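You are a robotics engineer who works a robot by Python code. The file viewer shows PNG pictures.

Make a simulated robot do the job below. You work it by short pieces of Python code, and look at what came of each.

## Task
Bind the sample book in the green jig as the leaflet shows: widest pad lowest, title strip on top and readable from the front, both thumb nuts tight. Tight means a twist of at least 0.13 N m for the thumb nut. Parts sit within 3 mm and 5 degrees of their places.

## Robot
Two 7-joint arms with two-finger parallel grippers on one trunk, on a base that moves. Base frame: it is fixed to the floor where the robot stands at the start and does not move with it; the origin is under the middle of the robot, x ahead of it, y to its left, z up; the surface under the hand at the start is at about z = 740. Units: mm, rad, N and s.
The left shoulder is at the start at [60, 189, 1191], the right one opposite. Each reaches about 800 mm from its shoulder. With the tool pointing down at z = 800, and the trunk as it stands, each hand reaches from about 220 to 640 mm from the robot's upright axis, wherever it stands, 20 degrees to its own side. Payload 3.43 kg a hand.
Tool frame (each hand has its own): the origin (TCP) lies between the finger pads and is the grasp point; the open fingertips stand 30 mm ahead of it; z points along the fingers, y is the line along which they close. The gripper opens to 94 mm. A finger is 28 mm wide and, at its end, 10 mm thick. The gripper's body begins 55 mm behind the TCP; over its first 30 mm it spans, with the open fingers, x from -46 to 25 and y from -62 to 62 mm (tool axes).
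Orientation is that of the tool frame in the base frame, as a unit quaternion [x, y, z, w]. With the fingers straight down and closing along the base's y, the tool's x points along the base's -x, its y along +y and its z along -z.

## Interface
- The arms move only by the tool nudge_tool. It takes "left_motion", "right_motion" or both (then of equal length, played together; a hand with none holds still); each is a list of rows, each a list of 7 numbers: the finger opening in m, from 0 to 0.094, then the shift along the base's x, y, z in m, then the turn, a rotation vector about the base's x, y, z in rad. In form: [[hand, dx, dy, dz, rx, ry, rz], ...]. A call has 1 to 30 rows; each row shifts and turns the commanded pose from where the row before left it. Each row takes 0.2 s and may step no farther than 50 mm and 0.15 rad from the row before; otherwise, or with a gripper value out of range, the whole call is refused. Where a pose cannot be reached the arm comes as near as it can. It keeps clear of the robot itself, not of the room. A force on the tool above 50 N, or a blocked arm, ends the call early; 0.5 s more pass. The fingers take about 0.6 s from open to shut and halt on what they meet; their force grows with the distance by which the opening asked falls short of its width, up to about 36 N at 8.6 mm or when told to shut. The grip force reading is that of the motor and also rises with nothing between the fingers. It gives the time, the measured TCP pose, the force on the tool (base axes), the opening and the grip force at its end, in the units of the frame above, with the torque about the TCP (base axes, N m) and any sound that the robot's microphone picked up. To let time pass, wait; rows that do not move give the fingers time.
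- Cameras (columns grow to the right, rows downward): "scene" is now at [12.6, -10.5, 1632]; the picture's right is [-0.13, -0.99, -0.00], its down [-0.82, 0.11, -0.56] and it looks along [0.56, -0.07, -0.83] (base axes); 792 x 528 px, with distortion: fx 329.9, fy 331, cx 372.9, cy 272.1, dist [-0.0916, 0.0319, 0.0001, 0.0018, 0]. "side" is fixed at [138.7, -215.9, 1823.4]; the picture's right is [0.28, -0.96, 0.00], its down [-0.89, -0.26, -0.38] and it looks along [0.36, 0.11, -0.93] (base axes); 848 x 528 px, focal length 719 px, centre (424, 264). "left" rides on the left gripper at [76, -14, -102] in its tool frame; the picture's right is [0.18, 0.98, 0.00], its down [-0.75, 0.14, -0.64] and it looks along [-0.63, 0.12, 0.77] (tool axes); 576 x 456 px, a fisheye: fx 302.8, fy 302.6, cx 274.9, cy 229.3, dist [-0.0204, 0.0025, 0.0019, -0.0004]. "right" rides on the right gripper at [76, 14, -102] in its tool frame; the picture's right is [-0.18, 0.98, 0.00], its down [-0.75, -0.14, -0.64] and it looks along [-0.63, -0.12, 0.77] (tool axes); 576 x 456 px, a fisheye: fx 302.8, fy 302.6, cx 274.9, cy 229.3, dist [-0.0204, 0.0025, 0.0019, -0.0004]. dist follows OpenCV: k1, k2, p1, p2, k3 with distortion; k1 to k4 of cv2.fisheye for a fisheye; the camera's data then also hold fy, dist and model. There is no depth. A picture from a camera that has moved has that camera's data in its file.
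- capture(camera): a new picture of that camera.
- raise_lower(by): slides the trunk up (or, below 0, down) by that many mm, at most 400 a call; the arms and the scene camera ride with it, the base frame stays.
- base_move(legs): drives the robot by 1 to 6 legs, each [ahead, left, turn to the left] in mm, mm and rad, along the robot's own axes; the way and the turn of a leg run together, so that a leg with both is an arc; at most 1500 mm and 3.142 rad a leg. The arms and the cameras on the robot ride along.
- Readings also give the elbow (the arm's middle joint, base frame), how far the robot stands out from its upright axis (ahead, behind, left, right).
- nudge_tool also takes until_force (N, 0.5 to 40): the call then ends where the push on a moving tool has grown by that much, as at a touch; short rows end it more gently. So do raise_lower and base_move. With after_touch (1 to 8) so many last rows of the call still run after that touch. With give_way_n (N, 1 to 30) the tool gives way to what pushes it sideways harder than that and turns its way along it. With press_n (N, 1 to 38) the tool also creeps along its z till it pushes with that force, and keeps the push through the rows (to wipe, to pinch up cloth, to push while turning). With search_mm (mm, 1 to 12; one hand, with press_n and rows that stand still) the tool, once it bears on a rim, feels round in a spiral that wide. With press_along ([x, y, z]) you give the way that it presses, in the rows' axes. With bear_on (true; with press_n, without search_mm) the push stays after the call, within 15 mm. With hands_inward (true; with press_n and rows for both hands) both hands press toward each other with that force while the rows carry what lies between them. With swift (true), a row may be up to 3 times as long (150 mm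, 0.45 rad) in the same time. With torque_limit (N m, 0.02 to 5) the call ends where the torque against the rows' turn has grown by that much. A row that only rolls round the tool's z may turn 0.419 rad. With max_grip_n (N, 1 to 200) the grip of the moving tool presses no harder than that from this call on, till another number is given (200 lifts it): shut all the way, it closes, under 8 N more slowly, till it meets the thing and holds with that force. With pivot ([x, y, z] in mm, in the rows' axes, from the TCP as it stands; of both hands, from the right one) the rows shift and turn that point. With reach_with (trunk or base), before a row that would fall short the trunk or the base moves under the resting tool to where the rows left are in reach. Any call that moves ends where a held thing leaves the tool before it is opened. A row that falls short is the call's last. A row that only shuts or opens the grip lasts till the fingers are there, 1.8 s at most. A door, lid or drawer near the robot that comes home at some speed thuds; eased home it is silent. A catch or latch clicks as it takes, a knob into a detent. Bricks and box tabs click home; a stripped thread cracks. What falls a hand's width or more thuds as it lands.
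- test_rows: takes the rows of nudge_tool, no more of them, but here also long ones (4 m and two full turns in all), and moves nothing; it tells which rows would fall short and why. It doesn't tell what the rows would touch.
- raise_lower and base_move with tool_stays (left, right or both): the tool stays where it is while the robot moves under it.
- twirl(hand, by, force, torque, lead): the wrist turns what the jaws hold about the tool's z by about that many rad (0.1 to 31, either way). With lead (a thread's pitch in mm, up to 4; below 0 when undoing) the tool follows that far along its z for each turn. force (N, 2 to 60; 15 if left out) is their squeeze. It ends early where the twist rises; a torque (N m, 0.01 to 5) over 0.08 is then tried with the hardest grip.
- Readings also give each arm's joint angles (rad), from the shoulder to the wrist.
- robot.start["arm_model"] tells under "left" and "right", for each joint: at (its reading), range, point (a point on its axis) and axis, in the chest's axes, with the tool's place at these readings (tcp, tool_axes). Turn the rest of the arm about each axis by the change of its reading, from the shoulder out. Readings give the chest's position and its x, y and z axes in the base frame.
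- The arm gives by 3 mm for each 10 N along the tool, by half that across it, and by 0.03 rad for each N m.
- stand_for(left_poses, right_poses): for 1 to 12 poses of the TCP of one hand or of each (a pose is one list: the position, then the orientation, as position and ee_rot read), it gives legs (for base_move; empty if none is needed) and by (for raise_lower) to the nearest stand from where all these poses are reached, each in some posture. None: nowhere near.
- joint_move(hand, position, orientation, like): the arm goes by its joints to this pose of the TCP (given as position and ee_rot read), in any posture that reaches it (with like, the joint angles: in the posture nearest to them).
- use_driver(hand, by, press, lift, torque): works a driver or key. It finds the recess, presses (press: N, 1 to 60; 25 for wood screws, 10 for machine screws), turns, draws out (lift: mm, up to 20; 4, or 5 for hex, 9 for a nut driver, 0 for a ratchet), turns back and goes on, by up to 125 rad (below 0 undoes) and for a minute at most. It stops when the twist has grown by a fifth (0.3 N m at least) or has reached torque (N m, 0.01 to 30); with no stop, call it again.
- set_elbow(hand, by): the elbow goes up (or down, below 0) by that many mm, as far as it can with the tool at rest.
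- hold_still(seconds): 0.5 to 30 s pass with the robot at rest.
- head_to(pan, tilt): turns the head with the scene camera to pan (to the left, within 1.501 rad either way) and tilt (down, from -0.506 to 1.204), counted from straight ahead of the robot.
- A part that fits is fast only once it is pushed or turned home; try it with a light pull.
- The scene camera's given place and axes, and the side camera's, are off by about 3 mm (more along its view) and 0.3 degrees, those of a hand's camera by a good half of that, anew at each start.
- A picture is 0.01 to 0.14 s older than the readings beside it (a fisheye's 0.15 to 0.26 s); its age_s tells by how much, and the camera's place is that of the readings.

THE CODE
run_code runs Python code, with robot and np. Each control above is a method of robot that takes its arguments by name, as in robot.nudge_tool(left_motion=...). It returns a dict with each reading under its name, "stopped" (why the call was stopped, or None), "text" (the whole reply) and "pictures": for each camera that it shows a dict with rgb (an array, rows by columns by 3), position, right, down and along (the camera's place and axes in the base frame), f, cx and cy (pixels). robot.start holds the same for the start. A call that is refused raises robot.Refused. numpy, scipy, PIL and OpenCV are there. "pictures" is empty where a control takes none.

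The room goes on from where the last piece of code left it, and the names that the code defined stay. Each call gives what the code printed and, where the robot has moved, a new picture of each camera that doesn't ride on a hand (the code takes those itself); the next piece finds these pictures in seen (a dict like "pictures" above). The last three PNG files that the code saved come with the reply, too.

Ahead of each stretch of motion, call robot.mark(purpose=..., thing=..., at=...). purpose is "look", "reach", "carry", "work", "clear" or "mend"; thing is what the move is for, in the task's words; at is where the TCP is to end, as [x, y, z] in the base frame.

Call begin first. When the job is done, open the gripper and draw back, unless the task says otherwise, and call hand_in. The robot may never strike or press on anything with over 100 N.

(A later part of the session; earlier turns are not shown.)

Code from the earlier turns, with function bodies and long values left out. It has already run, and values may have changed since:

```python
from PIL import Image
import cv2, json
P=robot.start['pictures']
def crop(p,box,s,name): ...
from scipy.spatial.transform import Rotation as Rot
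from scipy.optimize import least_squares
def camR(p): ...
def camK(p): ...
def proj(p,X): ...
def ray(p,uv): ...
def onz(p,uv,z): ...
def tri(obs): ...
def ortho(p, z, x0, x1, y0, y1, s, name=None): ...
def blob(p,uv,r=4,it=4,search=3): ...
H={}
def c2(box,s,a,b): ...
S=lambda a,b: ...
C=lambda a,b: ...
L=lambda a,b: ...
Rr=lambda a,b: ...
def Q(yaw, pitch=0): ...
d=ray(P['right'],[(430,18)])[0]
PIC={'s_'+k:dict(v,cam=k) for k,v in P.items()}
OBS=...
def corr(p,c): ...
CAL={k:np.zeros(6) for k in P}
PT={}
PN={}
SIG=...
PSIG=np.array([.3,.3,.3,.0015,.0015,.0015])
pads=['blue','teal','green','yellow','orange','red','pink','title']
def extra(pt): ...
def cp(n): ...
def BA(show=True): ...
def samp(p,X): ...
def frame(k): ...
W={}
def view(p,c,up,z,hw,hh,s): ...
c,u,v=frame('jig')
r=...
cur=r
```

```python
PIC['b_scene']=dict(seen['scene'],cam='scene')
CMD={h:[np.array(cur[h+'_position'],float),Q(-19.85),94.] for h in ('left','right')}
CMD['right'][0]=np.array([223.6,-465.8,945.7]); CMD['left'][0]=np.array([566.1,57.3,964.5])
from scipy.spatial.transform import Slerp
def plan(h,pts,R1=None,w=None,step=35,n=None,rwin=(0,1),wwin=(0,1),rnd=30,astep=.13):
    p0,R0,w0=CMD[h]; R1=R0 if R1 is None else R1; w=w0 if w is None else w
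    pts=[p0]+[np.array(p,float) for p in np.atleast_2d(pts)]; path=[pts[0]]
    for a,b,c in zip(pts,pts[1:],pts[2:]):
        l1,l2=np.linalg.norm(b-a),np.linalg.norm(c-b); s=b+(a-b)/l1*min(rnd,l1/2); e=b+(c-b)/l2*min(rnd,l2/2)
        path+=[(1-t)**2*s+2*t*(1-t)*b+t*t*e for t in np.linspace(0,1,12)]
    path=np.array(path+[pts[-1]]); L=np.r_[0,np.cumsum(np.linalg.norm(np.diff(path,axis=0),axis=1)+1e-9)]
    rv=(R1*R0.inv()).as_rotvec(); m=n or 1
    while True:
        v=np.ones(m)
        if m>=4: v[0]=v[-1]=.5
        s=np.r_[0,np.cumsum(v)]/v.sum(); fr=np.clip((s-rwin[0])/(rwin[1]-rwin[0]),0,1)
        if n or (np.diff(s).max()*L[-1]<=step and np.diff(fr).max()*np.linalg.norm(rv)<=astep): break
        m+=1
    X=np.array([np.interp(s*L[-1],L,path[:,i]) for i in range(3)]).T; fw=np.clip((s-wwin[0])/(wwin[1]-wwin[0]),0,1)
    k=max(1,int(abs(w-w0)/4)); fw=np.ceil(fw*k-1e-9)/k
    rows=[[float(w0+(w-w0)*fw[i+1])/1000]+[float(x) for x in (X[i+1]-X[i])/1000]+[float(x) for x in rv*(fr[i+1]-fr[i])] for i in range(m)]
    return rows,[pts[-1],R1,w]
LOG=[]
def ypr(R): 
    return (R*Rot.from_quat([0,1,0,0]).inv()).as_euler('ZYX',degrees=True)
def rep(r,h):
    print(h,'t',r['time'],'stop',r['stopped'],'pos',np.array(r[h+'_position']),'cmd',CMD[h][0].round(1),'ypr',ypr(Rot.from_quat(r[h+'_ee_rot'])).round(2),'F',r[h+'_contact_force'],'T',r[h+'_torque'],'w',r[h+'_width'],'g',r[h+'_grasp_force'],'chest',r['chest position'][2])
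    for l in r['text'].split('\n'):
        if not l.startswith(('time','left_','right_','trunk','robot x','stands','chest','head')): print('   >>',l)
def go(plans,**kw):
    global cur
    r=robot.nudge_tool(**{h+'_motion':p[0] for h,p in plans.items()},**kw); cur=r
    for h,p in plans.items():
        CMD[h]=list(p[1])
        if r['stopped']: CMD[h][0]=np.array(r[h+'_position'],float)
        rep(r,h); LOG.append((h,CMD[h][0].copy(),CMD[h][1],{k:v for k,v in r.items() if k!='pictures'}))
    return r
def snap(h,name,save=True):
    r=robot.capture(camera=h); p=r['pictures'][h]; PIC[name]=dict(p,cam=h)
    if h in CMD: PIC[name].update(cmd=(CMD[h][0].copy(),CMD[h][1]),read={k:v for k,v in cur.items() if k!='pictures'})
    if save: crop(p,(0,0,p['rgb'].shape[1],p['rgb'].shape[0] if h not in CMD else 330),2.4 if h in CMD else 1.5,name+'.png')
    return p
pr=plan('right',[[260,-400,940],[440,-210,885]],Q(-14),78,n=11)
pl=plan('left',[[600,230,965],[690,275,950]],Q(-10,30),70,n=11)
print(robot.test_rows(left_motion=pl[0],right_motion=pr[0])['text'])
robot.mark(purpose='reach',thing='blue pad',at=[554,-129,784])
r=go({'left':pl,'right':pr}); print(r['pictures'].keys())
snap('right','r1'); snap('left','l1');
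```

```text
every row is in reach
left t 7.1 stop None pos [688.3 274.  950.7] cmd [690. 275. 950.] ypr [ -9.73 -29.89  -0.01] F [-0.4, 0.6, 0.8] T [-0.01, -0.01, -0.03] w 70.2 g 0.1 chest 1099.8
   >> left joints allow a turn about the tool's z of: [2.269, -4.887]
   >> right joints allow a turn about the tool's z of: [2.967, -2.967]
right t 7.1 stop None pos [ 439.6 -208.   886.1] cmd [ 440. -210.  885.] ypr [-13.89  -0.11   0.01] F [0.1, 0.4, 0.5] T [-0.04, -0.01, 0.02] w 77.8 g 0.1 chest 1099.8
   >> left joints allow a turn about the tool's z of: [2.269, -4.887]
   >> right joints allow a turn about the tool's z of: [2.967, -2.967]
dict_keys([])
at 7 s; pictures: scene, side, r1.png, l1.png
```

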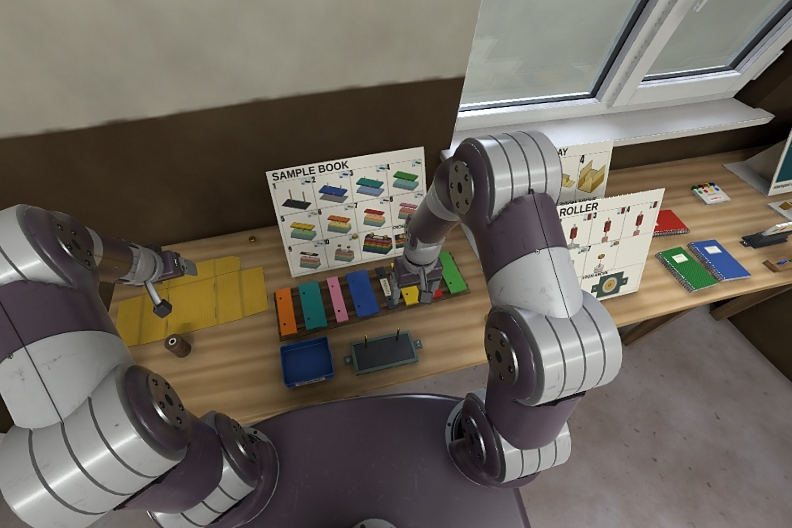

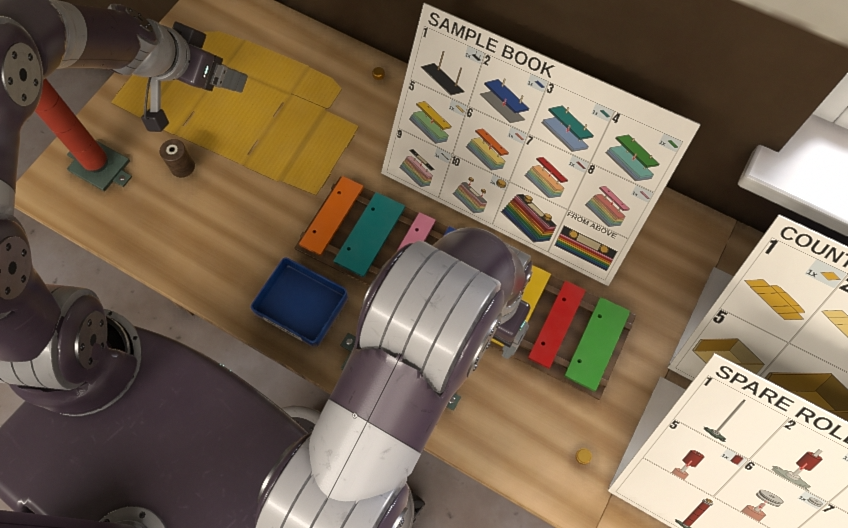

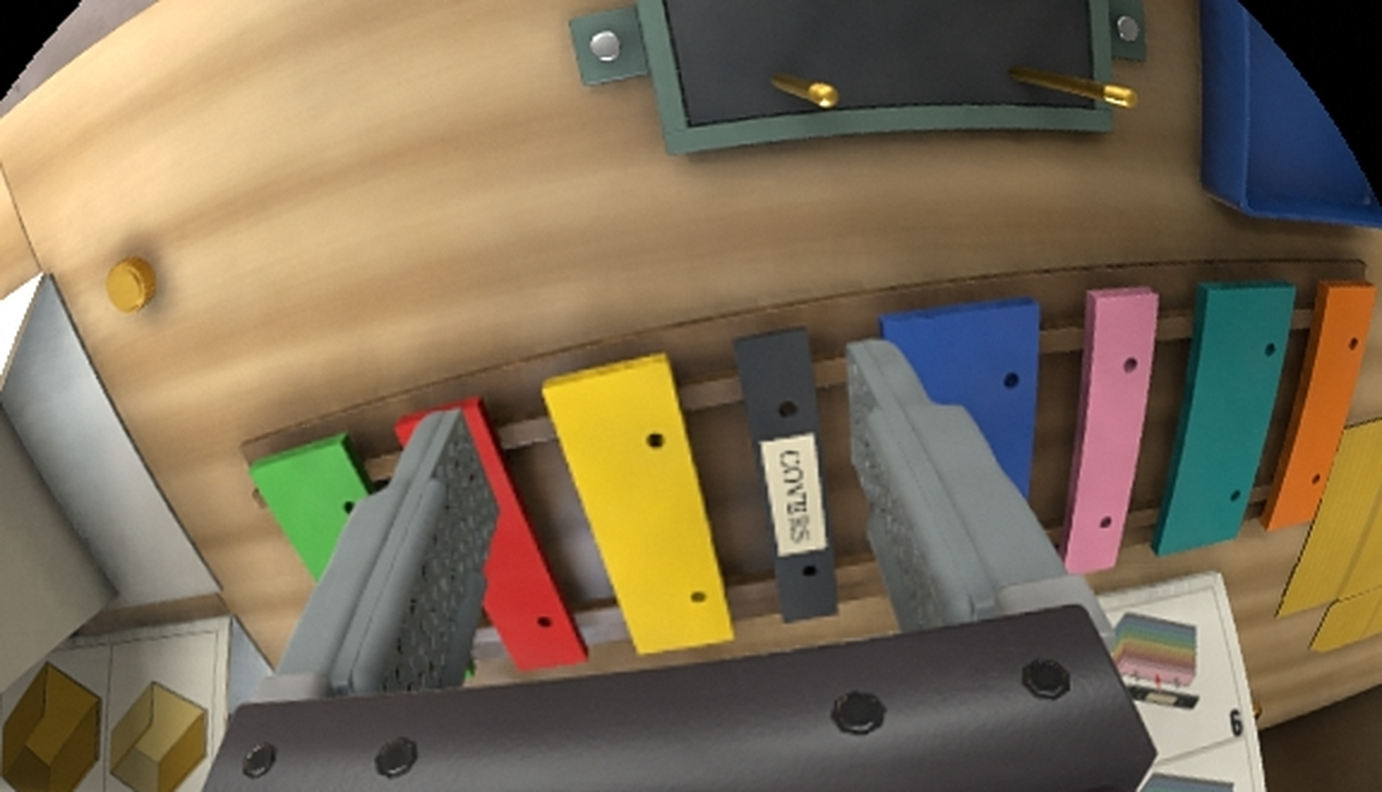

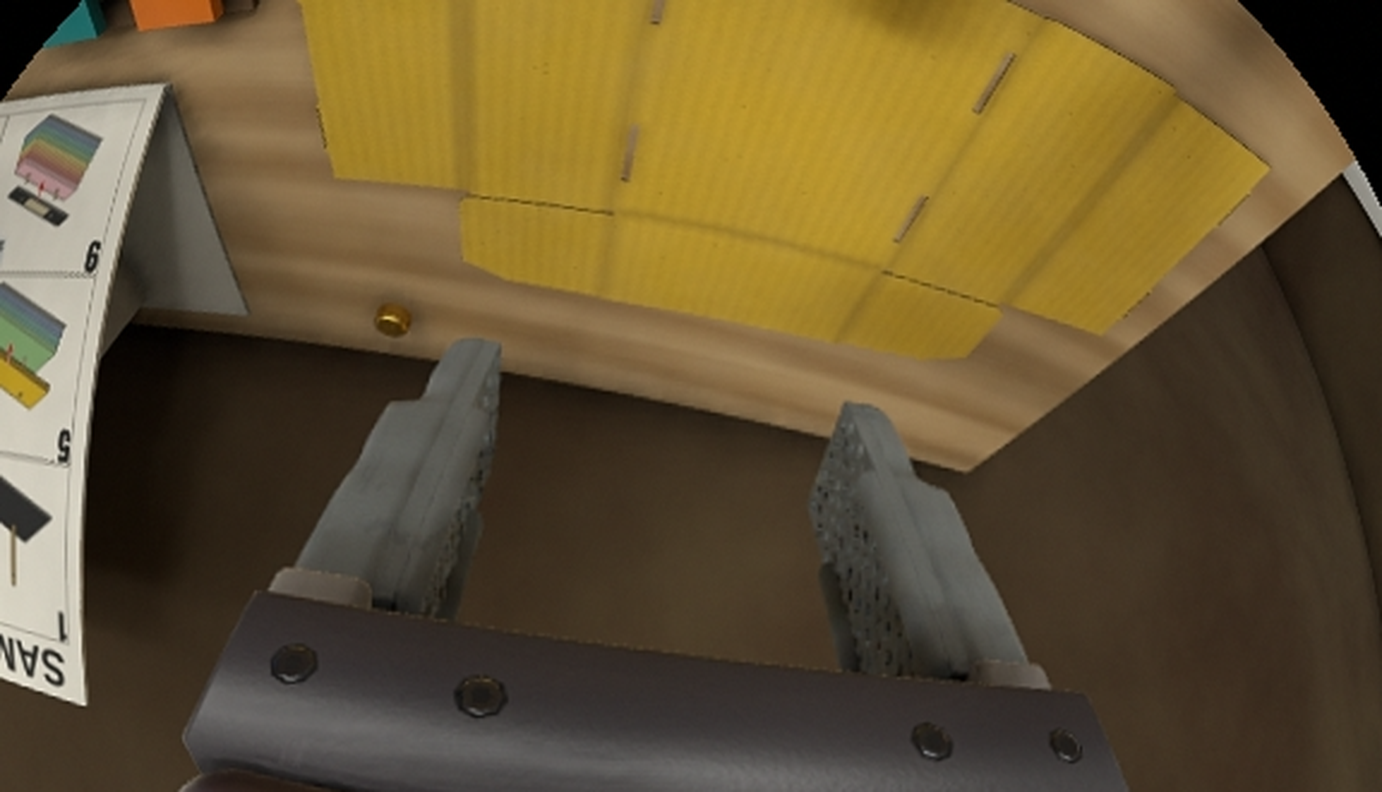

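```python
def hole(p,X,r=6.,it=5,ret=False):
    X=np.array(X,float); a=np.arange(-r,r+.01,.2); yy,xx=np.meshgrid(a,a,indexing='ij'); rr=np.hypot(xx,yy)
    for _ in range(it):
        w=samp(p,X+np.dstack([xx,yy,0*xx])); ring=w[(rr>r*.85)&(rr<=r)]; bg=np.median(ring,axis=0)
        d=np.linalg.norm(w-bg,axis=2)*(rr<r); m=np.percentile(d[rr<r],90); g=np.clip((d/max(m,1e-6)-.3)/.35,0,1)
        if g.sum()<1: return None
        X=X+[(g*xx).sum()/g.sum(),(g*yy).sum()/g.sum(),0]
    dia=2*np.sqrt(g.sum()*.04/np.pi); ok=(g[rr>4.6].sum()/g.sum()<.03) and 4.5<dia<8 and m>20
    if ret: return X,dia,ok
    return X if ok else None
def addholes(n,ks,sig=.3):
    p=cp(n); got=[]
    for k in ks:
        for i in (0,1):
            uv=proj(p,PT[k,i])[0]
            if not(8<uv[0]<p['rgb'].shape[1]-8 and 8<uv[1]<p['rgb'].shape[0]-8): continue
            X=hole(p,PT[k,i])
            if X is not None and np.linalg.norm(X-PT[k,i])<4.5:
                OBS.append((n,(k,i),proj(p,X)[0],sig)); got.append((k,i,(X-PT[k,i])[:2].round(1).tolist()))
    print(n,got)
PSIG=np.array([.7,.7,.7,.0015,.0015,.0015])
for n in ('b_left','b_right','r1'): addholes(n,pads)
u24=lambda a,b:np.array(c2((0,0),2.4,a,b))
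OBS+=[('r1','nut1',u24(127,286),.7),('l1','nut2',u24(391,324),.7)]
BA(False)
def gp(k):
    c,u,v=frame(k); w=60-5*pads.index(k); return c+v*(11-w/2),w
g,w=gp('blue'); print(g)
r=go({'right':plan('right',[[g[0]-25,g[1]-17,865],[g[0],g[1],818]],Q(-11.45),w+13)})
snap('right','r2'); addholes('r2',pads); BA()
crop(PIC['r1'],(310,15,490,60),8,'a.png')
```

```text
b_left [('blue', 0, [-0.3, 1.3]), ('blue', 1, [-0.6, 1.3]), ('teal', 0, [-0.4, 1.3]), ('teal', 1, [-0.7, 1.3]), ('yellow', 0, [-0.1, 0.7]), ('yellow', 1, [-0.4, 1.1]), ('orange', 0, [-0.5, 1.5]), ('orange', 1, [-0.6, 1.6]), ('red', 0, [-0.6, 0.7]), ('pink', 1, [-0.3, 1.5]), ('title', 0, [-0.9, 0.6]), ('title', 1, [-0.7, 1.0])]
b_right [('blue', 0, [-0.9, 1.5]), ('blue', 1, [-1.2, 1.5]), ('yellow', 0, [-1.2, 1.7]), ('yellow', 1, [-0.7, 1.6]), ('red', 1, [-0.9, 1.1]), ('title', 0, [-0.8, 2.0]), ('title', 1, [-0.6, 1.7])]
r1 [('blue', 1, [0.8, 1.2]), ('teal', 0, [1.5, 2.4]), ('teal', 1, [0.8, 2.5]), ('yellow', 0, [1.0, 0.0]), ('yellow', 1, [0.5, 0.1]), ('orange', 0, [1.6, 2.8]), ('orange', 1, [0.9, 3.0]), ('red', 0, [0.8, -0.8]), ('pink', 0, [1.6, 1.7]), ('pink', 1, [0.8, 1.9]), ('title', 0, [1.4, 0.4]), ('title', 1, [0.6, 0.4])]
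[ 554.379 -127.911  761.613]
right t 8.8 stop None pos [ 554.  -126.5  820.2] cmd [ 554.4 -127.9  818. ] ypr [-11.48   0.35   0.08] F [-0.6, 0.2, 0.4] T [-0.01, -0.02, 0.0] w 72.9 g 0.0 chest 1099.8
   >> right joints allow a turn about the tool's z of: [2.793, -3.142]
r2 [('blue', 0, [0.3, 1.4]), ('blue', 1, [1.4, 1.0]), ('teal', 0, [0.0, -0.6]), ('teal', 1, [1.1, -1.6]), ('yellow', 1, [2.0, 3.8]), ('orange', 0, [-0.1, -1.4]), ('orange', 1, [0.8, -2.6]), ('pink', 1, [1.3, -0.2]), ('title', 1, [1.7, 2.7])]
scene [-0.984 -0.849  4.588] [-2.509 -0.747 -1.207]
right [-0.069 -0.571  0.57 ] [-1.081  1.436  1.905]
left [ 0.359  1.229 -0.238] [-0.722 -0.564 -0.021]
side [-0.4   -0.498  3.154] [ 2.49   2.365 -1.18 ]
s_side [-0.    -0.     0.001] [ 0.002  0.002 -0.001] rms 0.23
s_scene [-0.053 -0.046  0.082] [-0.22  -0.067 -0.108] rms 0.2
s_left [ 0.483  0.103 -0.394] [-0.289 -0.2   -0.041] rms 0.26
s_right [ 0.158 -0.039 -0.194] [ 0.259 -0.712  0.272] rms 0.35
b_left [-0.471  0.009  0.32 ] [-0.075  0.187  0.005] rms 0.1
b_right [-0.083  0.387  0.115] [ 0.752  0.42  -0.834] rms 0.08
r1 [ 0.673 -0.739  1.855] [-0.314  0.039  0.261] rms 0.11
l1 [0.05  0.084 0.049] [ 0.184 -0.128  0.031] rms 0.12
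r2 [-0.797  0.227 -1.414] [-0.992  0.599  0.75 ] rms 0.12
('orange', 0) [637.648  79.529 760.415]
('orange', 1) [559.213  95.331 760.362]
('teal', 0) [624.403  16.37  760.415]
('teal', 1) [545.981  32.184 760.377]
('pink', 0) [608.428 -63.498 760.397]
('pink', 1) [530.    -47.679 760.377]
('blue', 0) [ 597.667 -117.131  760.446]
('blue', 1) [ 519.245 -101.22   760.375]
('title', 0) [ 580.392 -201.459  756.197]
('title', 1) [ 501.986 -185.592  756.192]
('yellow', 0) [ 571.068 -249.628  760.384]
('yellow', 1) [ 492.639 -233.839  760.363]
('red', 0) [ 557.327 -318.028  760.386]
('red', 1) [ 478.965 -301.95   760.383]
('green', 0) [ 545.521 -376.462  760.391]
('green', 1) [ 467.096 -360.643  760.388]
PL [411.007 -68.797 817.081]
PR [ 392.159 -146.55   817.08 ]
PLb [411.007 -68.794 749.144]
PRb [ 392.159 -146.553  749.144]
nut1 [ 334.044 -396.741  748.857]
nut2 [892.032  92.105 753.328]
at 9 s; pictures: scene, side, r2.png, a.png
```

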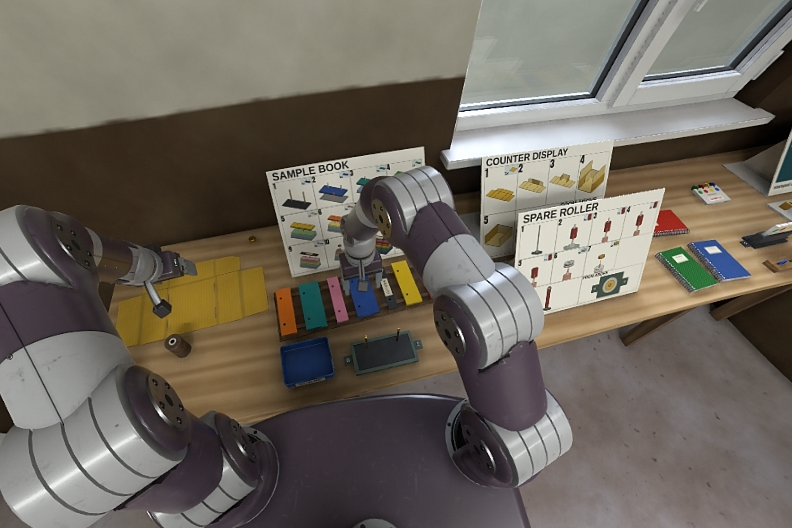

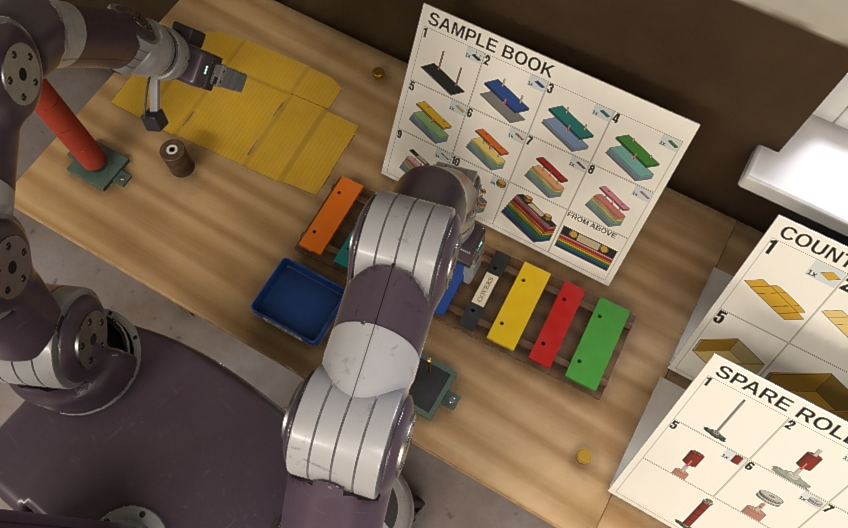

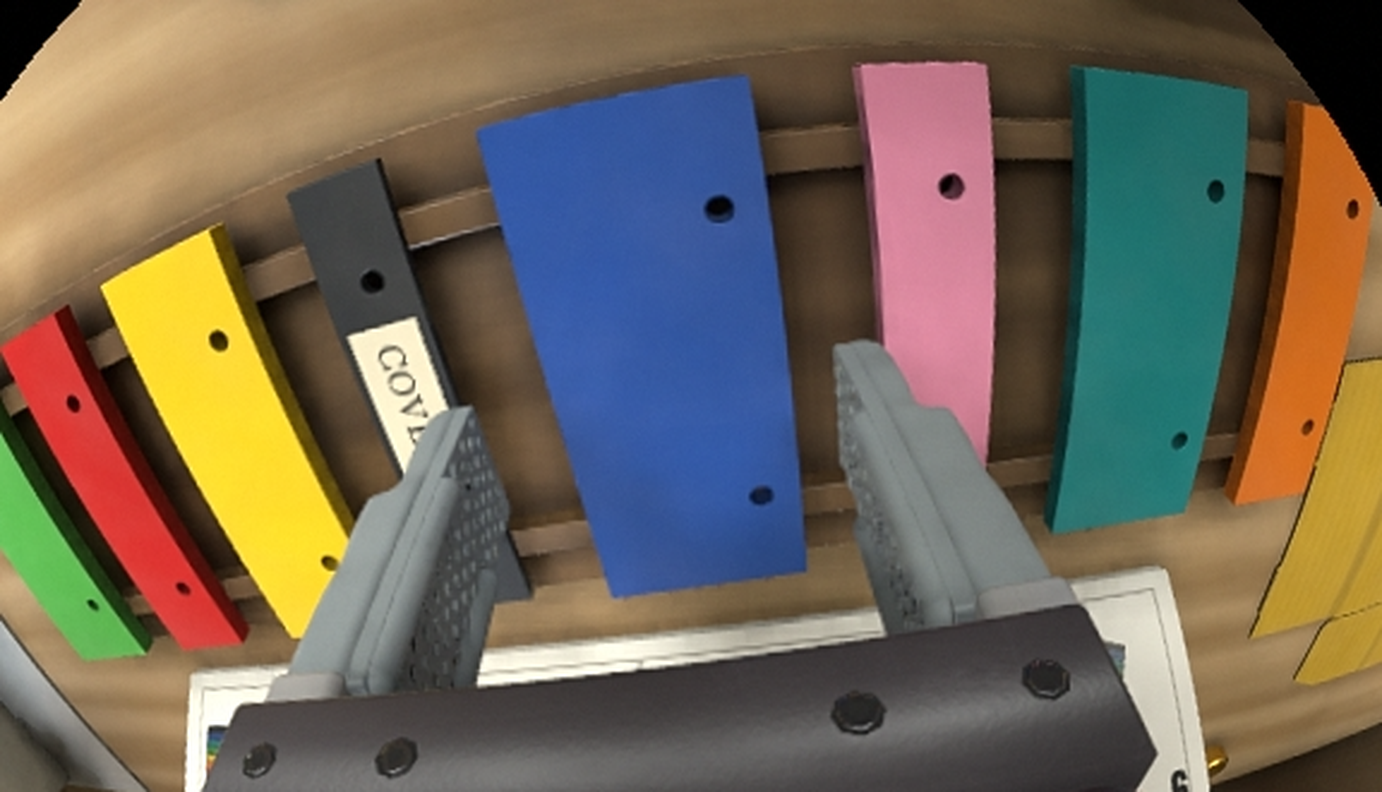

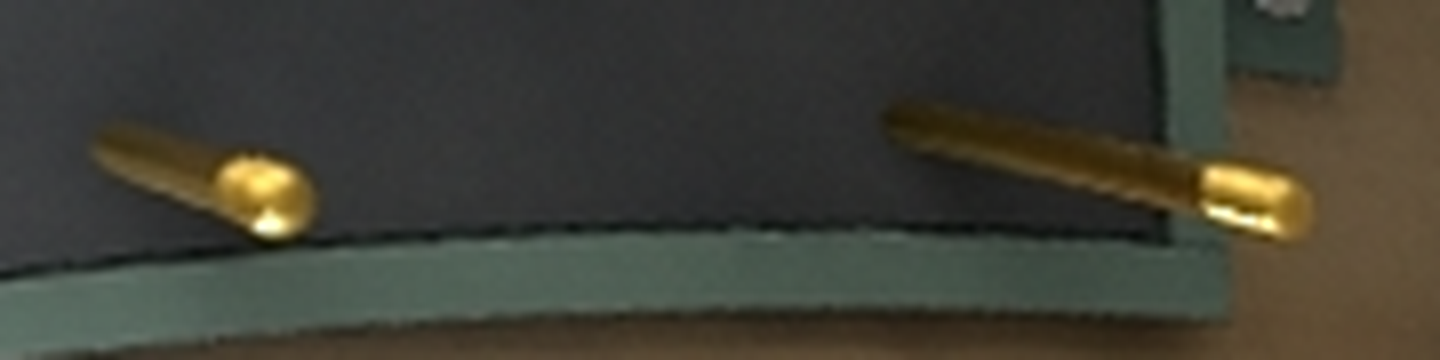

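```python
MNT={}
for h in ('left','right'):
    Rs=[];ts=[]
    for n,p in PIC.items():
        if p['cam']==h and ('read' in p or n.startswith('s_')):
            rd=p.get('read',robot.start); Rt=Rot.from_quat(rd[h+'_ee_rot']).as_matrix()
            ts.append(Rt.T@(p['position']-rd[h+'_position'])); Rs.append(Rt.T@camR(p).T); print(n,ts[-1],Rs[-1].T.ravel())
    MNT[h]=(np.mean(ts,0),Rot.from_matrix(Rs).mean().as_matrix())
def vtcp(n):
    p=PIC[n]; q=corr(p,PN.get(n,np.zeros(6))); t,R=MNT[p['cam']]; Rt=camR(q).T@R.T
    return q['position']-Rt@t,Rot.from_matrix(Rt)
def cmpv(n):
    X,R=vtcp(n); c=PIC[n]['cmd']; h=PIC[n]['cam']; rd=PIC[n]['read']
    print(n,'vis',X.round(2),ypr(R).round(2),'vis-cmd',(X-c[0]).round(2),(ypr(R)-ypr(c[1])).round(2),'read-cmd',(rd[h+'_position']-c[0]).round(2),(ypr(Rot.from_quat(rd[h+'_ee_rot']))-ypr(c[1])).round(2))
cmpv('r1');cmpv('r2'); print(cur['right_ee_rot'],cur['right_joint angles'])
ims=[]
for k,side,n in (('teal',-1,'r2'),('orange',-1,'r2'),('yellow',1,'r2'),('red',1,'r2'),('title',1,'r2')):
    c,u,v=frame(k); w=60-5*pads.index(k); e=c+v*(11 if side>0 else 11-w)
    zs=np.arange(4,-16,-.1); ls=np.arange(-75,0,.1)
    im=samp(cp(n),e+zs[:,None,None]*np.array([0,0,1.])+ls[None,:,None]*u); ims.append(im)
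    g=np.linalg.norm(np.gradient(im[:,400:650].mean(1),axis=0),axis=1)
    from scipy.signal import find_peaks
    pk=find_peaks(g,height=g.max()*.25,distance=15)[0]; print(k,zs[pk].round(1))
Image.fromarray(np.clip(np.vstack(ims),0,255).astype(np.uint8)).save('a.png')
print([hole(cp('r2'),PT[k],ret=True)[1] for k in (('blue',1),('title',1),('pink',1),('blue',0))])
# finger overlay
def tooloverlay(n,w,name,box=(130,110,420,260),s=5):
    X,R=vtcp(n); im=cv2.resize(PIC[n]['rgb'][box[1]:box[3],box[0]:box[2]],None,fx=s,fy=s,interpolation=cv2.INTER_CUBIC)
    for sg in (-1,1):
        for x in (-14,-7,0,7,14):
            for z in (30,20,10):
                uv=(proj(cp(n),X+R.apply([x,sg*w/2,z]))[0]-box[:2]+.5)*s-.5; cv2.circle(im,tuple(np.round(uv).astype(int)),2,(255,0,0) if z==30 else (255,255,0),-1)
    Image.fromarray(im).save(name)
tooloverlay('r2',73,'b.png')
```

```text
s_left [  76.804  -14.096 -102.075] [ 0.184  0.983  0.002 -0.753  0.142 -0.642 -0.632  0.117  0.766]
l1 [  76.023  -14.698 -103.547] [ 0.181  0.983  0.001 -0.754  0.139 -0.642 -0.632  0.116  0.766]
s_right [  75.805   13.8   -102.649] [-0.184  0.983 -0.    -0.753 -0.141 -0.643 -0.632 -0.118  0.766]
r1 [  76.694   13.966 -102.949] [-0.183  0.983 -0.001 -0.754 -0.141 -0.641 -0.631 -0.116  0.767]
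r2 [  76.132   12.668 -101.815] [-0.183  0.983 -0.001 -0.752 -0.141 -0.644 -0.633 -0.117  0.765]
r1 vis [ 439.96 -206.89  884.54] [-13.84  -0.01   0.04] vis-cmd [-0.04  3.11 -0.46] [ 0.16 -0.01  0.04] read-cmd [-0.4  2.   1.1] [ 0.11 -0.11  0.01]
r2 vis [ 552.97 -127.83  820.81] [-11.45   0.34   0.03] vis-cmd [-1.41  0.08  2.81] [0.   0.34 0.03] read-cmd [-0.38  1.41  2.2 ] [-0.03  0.35  0.08]
[0.1, 0.995, 0.001, -0.003] [-0.342, 0.764, 0.473, 1.335, 0.005, 0.572, 0.192]
teal [-0.3]
orange [-0.3 -7.7]
yellow [-0.  -7.8]
red [0.1]
title [ 3.9  0.5 -3.5]
[np.float32(6.2208285), np.float32(6.101315), np.float32(6.4231157), np.float32(6.472593)]
at 9 s; pictures: a.png, b.png
```

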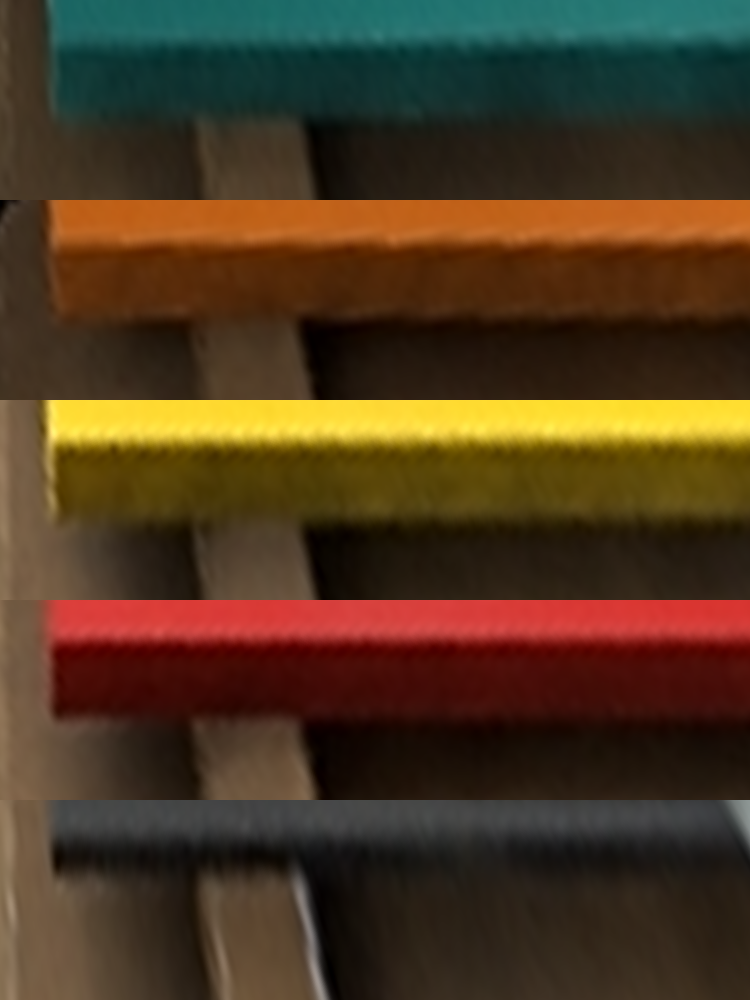

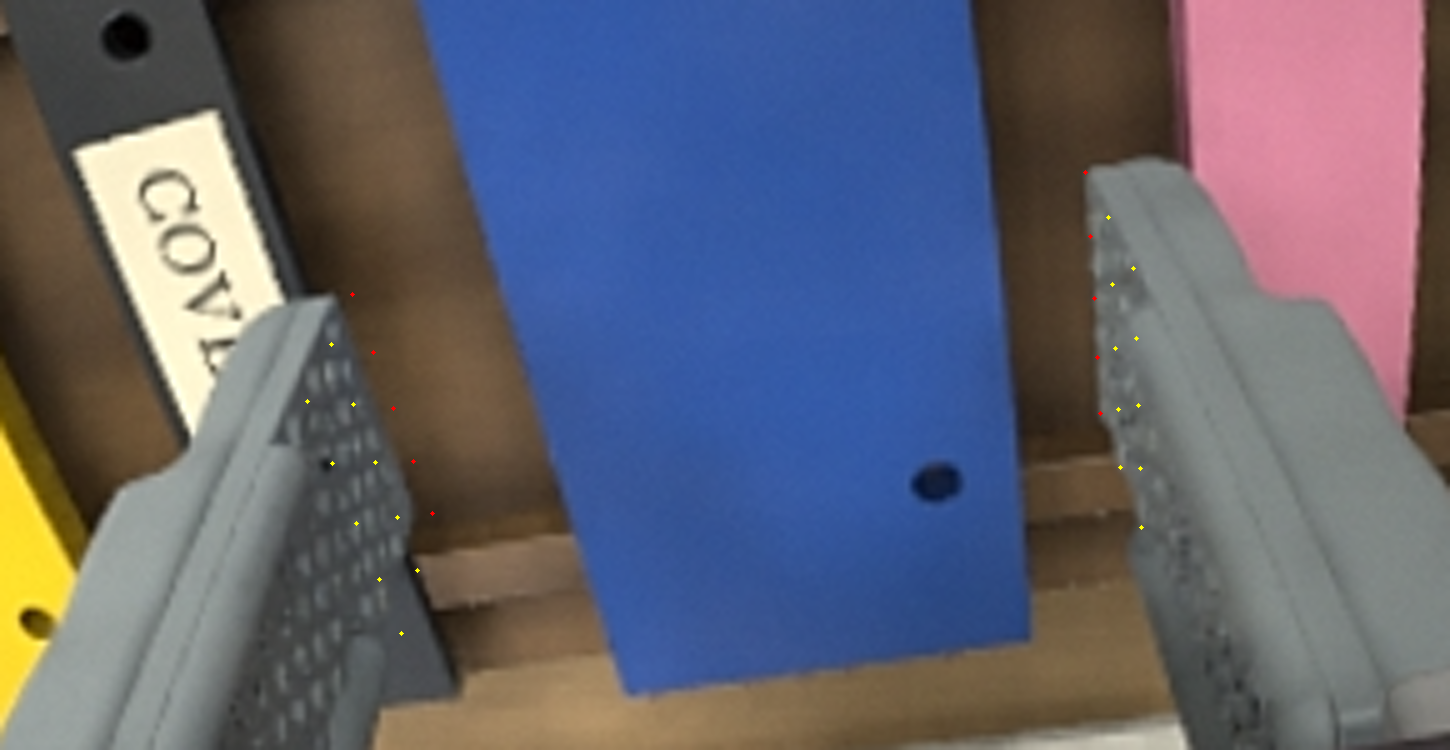

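```python
for i in range(2):
    r=robot.capture(camera='right'); print(r.get('right_position'),r['pictures']['right']['position'],r.get('time'))
print(PIC['r2']['position'],cur['right_position'],r['text'][:600])
print(np.abs(cv2.GaussianBlur(r['pictures']['right']['rgb'].astype(float)-PIC['r2']['rgb'],(0,0),1)).max())
PIC['r2b']=dict(r['pictures']['right'],cam='right'); q=dict(cp('r2'),rgb=PIC['r2b']['rgb'])
print([hole(q,PT[k])-hole(cp('r2'),PT[k]) for k in (('blue',1),('title',1),('pink',1),('blue',0))])
def tipcrops(items,name,s=10):
    rows=[]
    for sg in (-1,1):
        row=[]
        for n,w in items:
            X,R=vtcp(n); uv=proj(cp(n),X+R.apply([0,sg*w/2,30]))[0].round().astype(int); b=(uv[0]-20,uv[1]-32)
            im=cv2.resize(PIC[n]['rgb'][b[1]:b[1]+60,b[0]:b[0]+40],None,fx=s,fy=s,interpolation=cv2.INTER_CUBIC)
            for x in (-14,0,14):
                q=(proj(cp(n),X+R.apply([x,sg*w/2,30]))[0]-b+.5)*s-.5; cv2.circle(im,tuple(np.round(q).astype(int)),2,(255,0,0),-1)
            row.append(im); print(n,sg,b)
        rows.append(np.hstack(row))
    Image.fromarray(np.vstack(rows)).save(name)
tipcrops([('b_right',94),('r1',78),('r2',73)],'a.png')
```

```text
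None [482.5 -99.2 922.5] None
None [482.5 -99.2 922.5] None
[482.5 -99.2 922.5] [554.0, -126.5, 820.2] taken
6.887713317432236
[array([ 0.004, -0.002,  0.   ]), array([ 0.006, -0.002,  0.   ]), array([-0.001, -0.001,  0.   ]), array([ 0.001, -0.01 ,  0.   ])]
b_right -1 (np.int64(170), np.int64(163))
r1 -1 (np.int64(184), np.int64(160))
r2 -1 (np.int64(188), np.int64(159))
b_right 1 (np.int64(348), np.int64(135))
r1 1 (np.int64(333), np.int64(137))
r2 1 (np.int64(328), np.int64(137))
at 9 s; pictures: a.png
```

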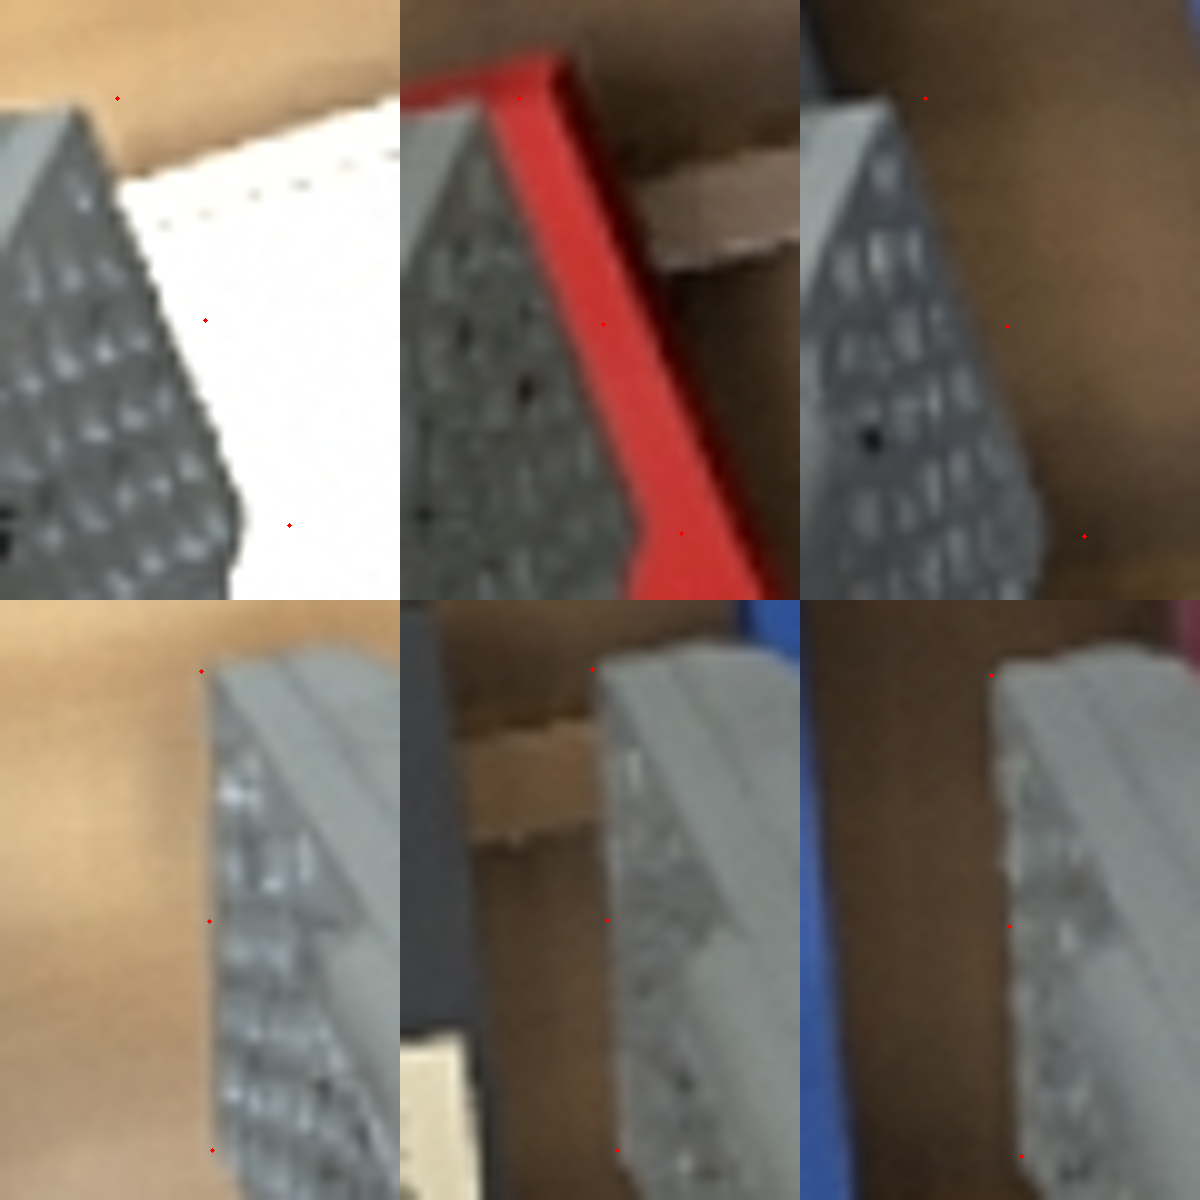

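```python
TIP=[]
for n,w,sg,b,near,far in [('b_right',94,-1,(170,163),(78,103),(246,520)),('r1',78,-1,(184,160),(83,101),(243,528)),('r2',73,-1,(188,159),(88,100),(247,532)),
 ('b_right',94,1,(348,135),(210,65),(218,548)),('r1',78,1,(333,137),(198,63),(220,550)),('r2',73,1,(328,137),(195,67),(222,553))]:
    TIP+=[([14,sg*w/2,30],c2(b,10,*near),.3),([-14,sg*w/2,30],c2(b,10,*far),.6)]
def toolcam(h):
    t,R=MNT[h]; p=dict(PIC['s_'+h]); p['position']=t; p['right'],p['down'],p['along']=R.T; return corr(p,CAL[h])
def fittip():
    tc=toolcam('right')
    f=lambda d:((proj(tc,np.array([t[0] for t in TIP])+d)-[t[1] for t in TIP])/np.array([t[2] for t in TIP])[:,None]).ravel()
    s=least_squares(f,np.zeros(3)); print(s.x,s.fun.round(1))
    f2=lambda d:((proj(tc,np.array([np.array(t[0])+[0,np.sign(t[0][1])*d[3],0] for t in TIP])+d[:3])-[t[1] for t in TIP])/np.array([t[2] for t in TIP])[:,None]).ravel()
    s2=least_squares(f2,np.zeros(4)); print(s2.x,s2.fun.round(1)); return s.x
fittip(); print(toolcam('right')['position'])
```

```text
[ 2.065 -0.482 -3.475] [-0.2 -1.2  1.6  2.5 -0.3 -1.1  1.3  2.5  0.2 -0.7  1.2  2.3 -0.4 -1.   0.2  1.1 -0.9 -0.8  0.1  0.7 -0.5 -0.   0.3  1.3]
[ 0.416 -0.841 -0.207  1.1  ] [ 0.6 -0.7  1.3  1.1 -0.7 -0.3  0.5  1.1 -0.7  0.2  0.2  0.9 -1.  -0.2 -0.1 -0.4 -0.2 -0.2  0.4 -0.9  0.6  0.5  0.7 -0.4]
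[  76.293   13.424 -101.667]
at 9 s; pictures: none, as the robot has not moved
```

```python
FO=np.array([0.4,-0.85,-0.2])
def ftcp(n):
    X,R=vtcp(n); return X+R.apply(FO)
def grip(h,w=0,n=1,**kw):
    return go({h:([[w/1000,0,0,0,0,0,0]]*n,[CMD[h][0],CMD[h][1],w])},**kw)
g,w=gp('blue'); tgt=g+[0,0,23.0]; d=tgt-ftcp('r2'); print(d)
r=go({'right':plan('right',CMD['right'][0]+d,step=14)})
snap('right','r3'); addholes('r3',pads); BA(False); cmpv('r3'); print(tgt-ftcp('r3'))
if abs((tgt-ftcp('r3'))[2])<1.5:
    grip('right',0,max_grip_n=25); snap('right','r4'); addholes('r4',pads[1:]); BA(False); cmpv('r4')
```

```text
[  2.27    0.788 -37.601]
right t 9.9 stop None pos [ 554.8 -125.8  783.2] cmd [ 556.6 -127.1  780.4] ypr [-11.36   0.24   0.09] F [-0.6, -0.9, -1.2] T [-0.02, -0.02, -0.01] w 72.9 g 0.0 chest 1100.9
   >> right joints allow a turn about the tool's z of: [2.793, -3.142]
r3 [('blue', 0, [-0.4, -0.4]), ('blue', 1, [-0.6, -0.2]), ('teal', 0, [-0.2, -0.6]), ('teal', 1, [-0.2, -0.5]), ('green', 0, [-1.1, -1.5]), ('yellow', 0, [-0.9, -1.1]), ('yellow', 1, [-0.9, -0.5]), ('red', 0, [-0.9, -1.2]), ('pink', 1, [-0.2, -0.3]), ('title', 1, [-0.9, -0.4])]
r3 vis [ 555.57 -124.65  781.99] [-11.45   0.22   0.17] vis-cmd [-1.08  2.47  1.59] [-0.    0.22  0.17] read-cmd [-1.85  1.32  2.8 ] [0.09 0.24 0.09]
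[-0.333 -2.392  1.222]
right t 10.9 stop None pos [ 555.6 -125.8  782.2] cmd [ 556.6 -127.1  780.4] ypr [-11.36   0.34  -0.03] F [0.2, 0.9, -0.5] T [0.01, -0.03, 0.01] w 59.0 g 23.2 chest 1100.9
   >> right joints allow a turn about the tool's z of: [2.793, -3.142]
r4 [('teal', 0, [1.0, -0.2]), ('teal', 1, [0.5, 0.3]), ('yellow', 0, [-0.0, -2.9]), ('yellow', 1, [-0.7, -2.6]), ('red', 0, [-0.1, -3.5]), ('pink', 1, [0.2, -0.4]), ('title', 1, [-0.6, -2.0])]
r4 vis [ 555.81 -125.19  780.91] [-11.48   0.32  -0.  ] vis-cmd [-0.84  1.93  0.51] [-0.03  0.32 -0.  ] read-cmd [-1.05  1.32  1.8 ] [ 0.09  0.34 -0.03]
at 11 s; pictures: scene, side, r3.png, r4.png
```

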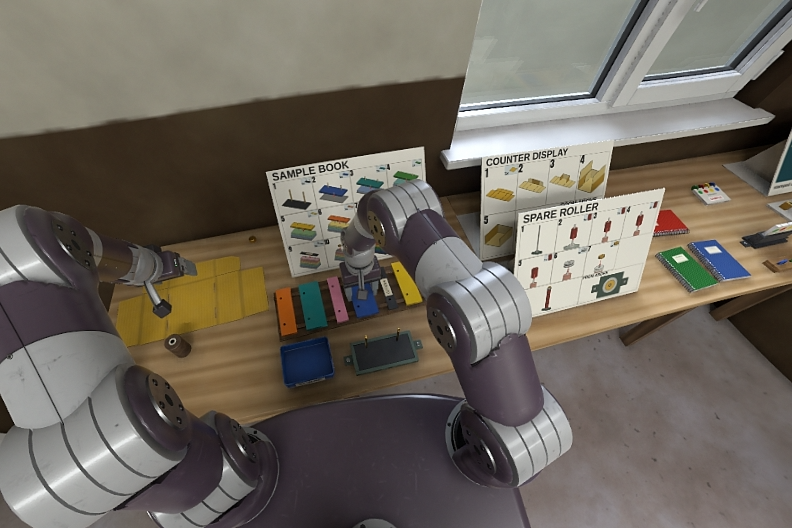

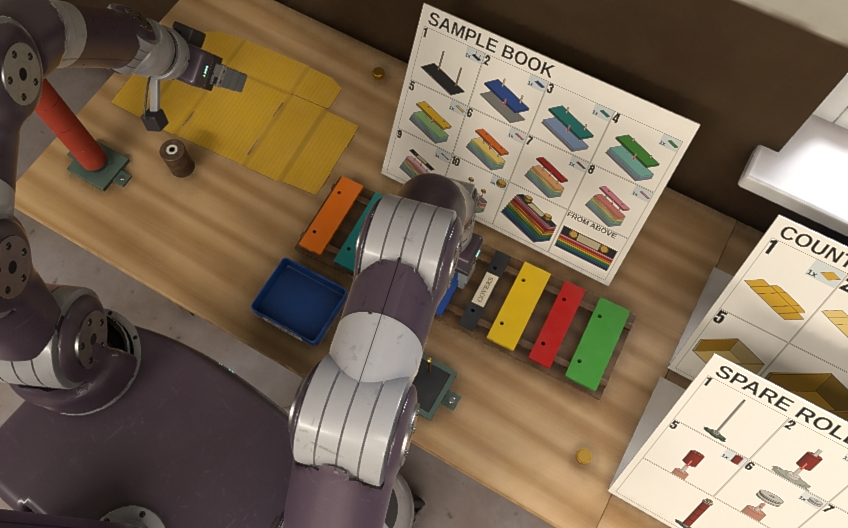

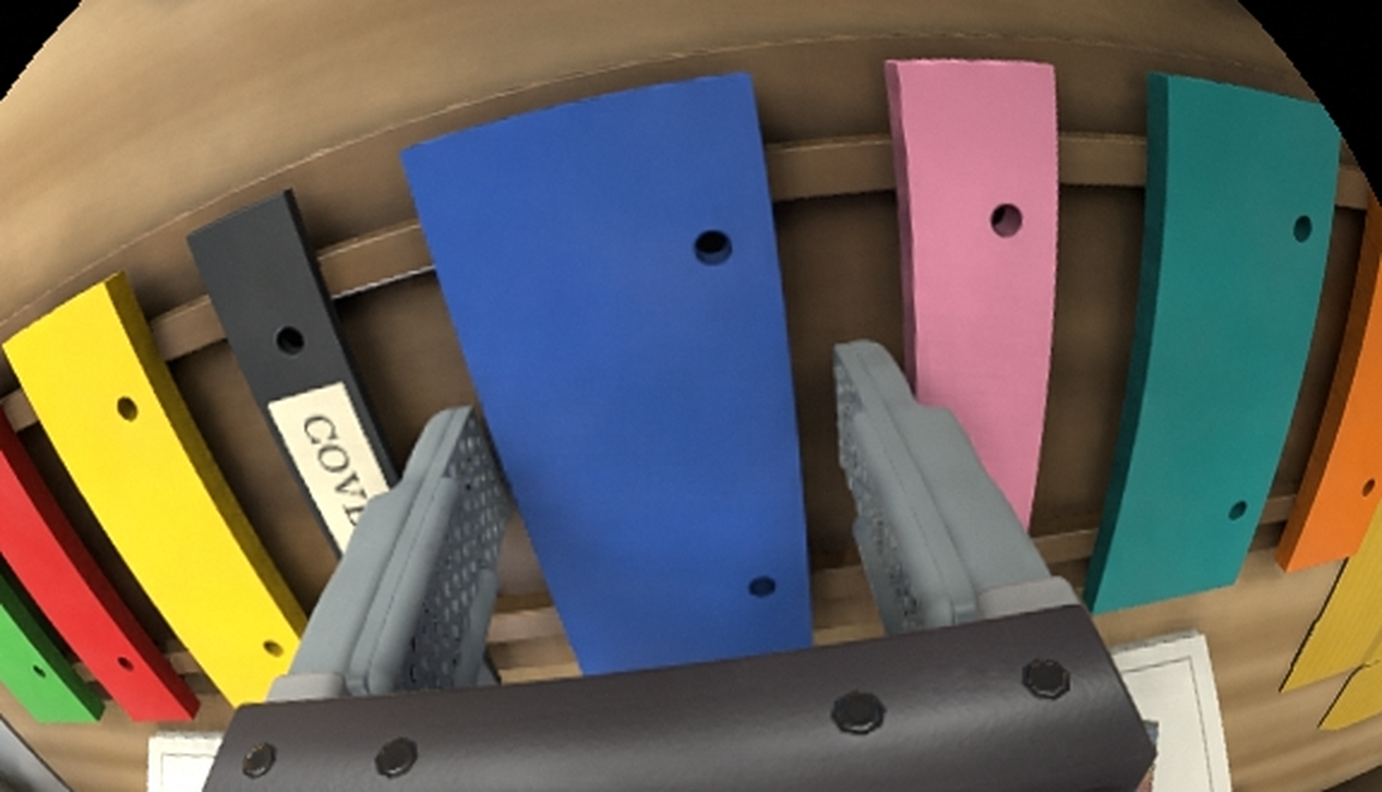

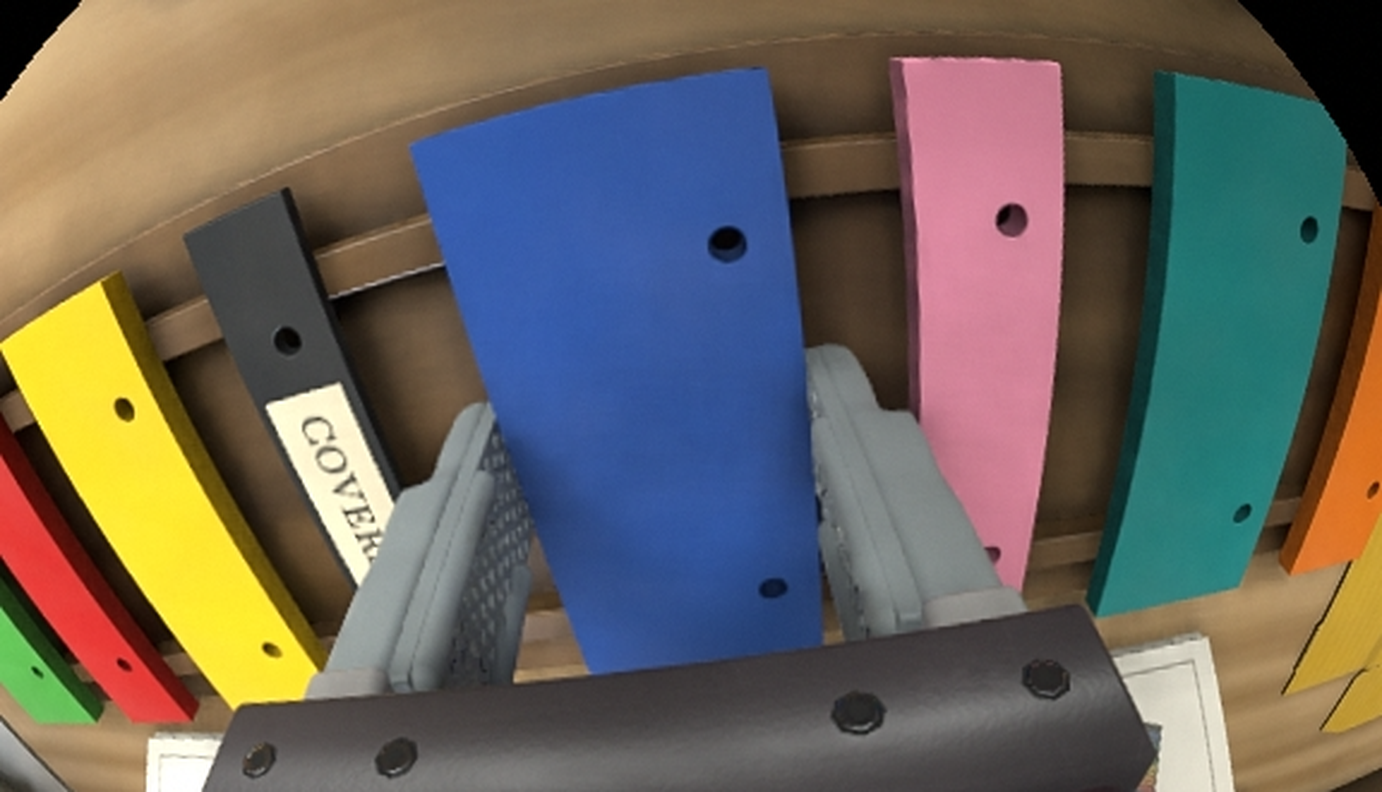

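```python
import time
def inhand(n,k):
    X,R=vtcp(n); out=[]
    for i in (0,1):
        w=60-5*pads.index(k); g=X+R.apply([(-40,40)[i],w/2-11+FO[1],0]); c,u,v=frame(k); g=PT[k,i]+v*((g-PT[k,i])@v)
        h=hole(cp(n),g); out.append(None if h is None else R.inv().apply(h-X))
    return out
HH=inhand('r4','blue'); print(HH,np.linalg.norm(HH[0]-HH[1]))
def placepose(HH):
    d=HH[0]-HH[1]; a_t=np.degrees(np.arctan2(d[1],-d[0])); c,u,v=frame('jig'); R=Q(np.degrees(np.arctan2(u[1],u[0]))-a_t)
    return c-R.apply((HH[0]+HH[1])/2),R
X,R=placepose(HH); c,u,v=frame('jig'); print(X,ypr(R))
robot.mark(purpose='carry',thing='blue pad',at=[float(X[0]),float(X[1]),780])
p0=CMD['right'][0]; wp=np.r_[(X+v*75)[:2],862]
pl=plan('right',[p0+[0,0,50],wp],R,rwin=(.17,1),astep=.148); print(len(pl[0]),robot.test_rows(right_motion=pl[0])['text'])
go({'right':pl}); time.sleep(.6); snap('right','r5'); addholes('r5',pads[1:]); BA(False); cmpv('r5')
```

```text
[array([-39.272,  18.318,  19.957]), array([40.868, 18.371, 20.511])] 80.14139459020558
[ 383.422 -104.165  837.458] [-103.62    0.      0.  ]
15 every row is in reach
right t 14.3 stop None pos [ 456.2 -120.3  863.3] cmd [ 456.3 -121.9  862. ] ypr [-103.32   -0.25   -0.05] F [0.3, 0.7, -0.2] T [0.0, 0.05, 0.0] w 59.0 g 23.1 chest 1100.9
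   >> right joints allow a turn about the tool's z of: [1.047, -4.712]
r5 [('yellow', 0, [-4.0, -1.1]), ('title', 0, [-3.3, -1.6])]
r5 vis [ 456.51 -120.62  862.63] [-103.37   -0.19    0.07] vis-cmd [0.21 1.25 0.63] [ 0.25 -0.19  0.07] read-cmd [-0.1   1.57  1.3 ] [ 0.29 -0.25 -0.05]
at 14 s; pictures: scene, side, r5.png
```

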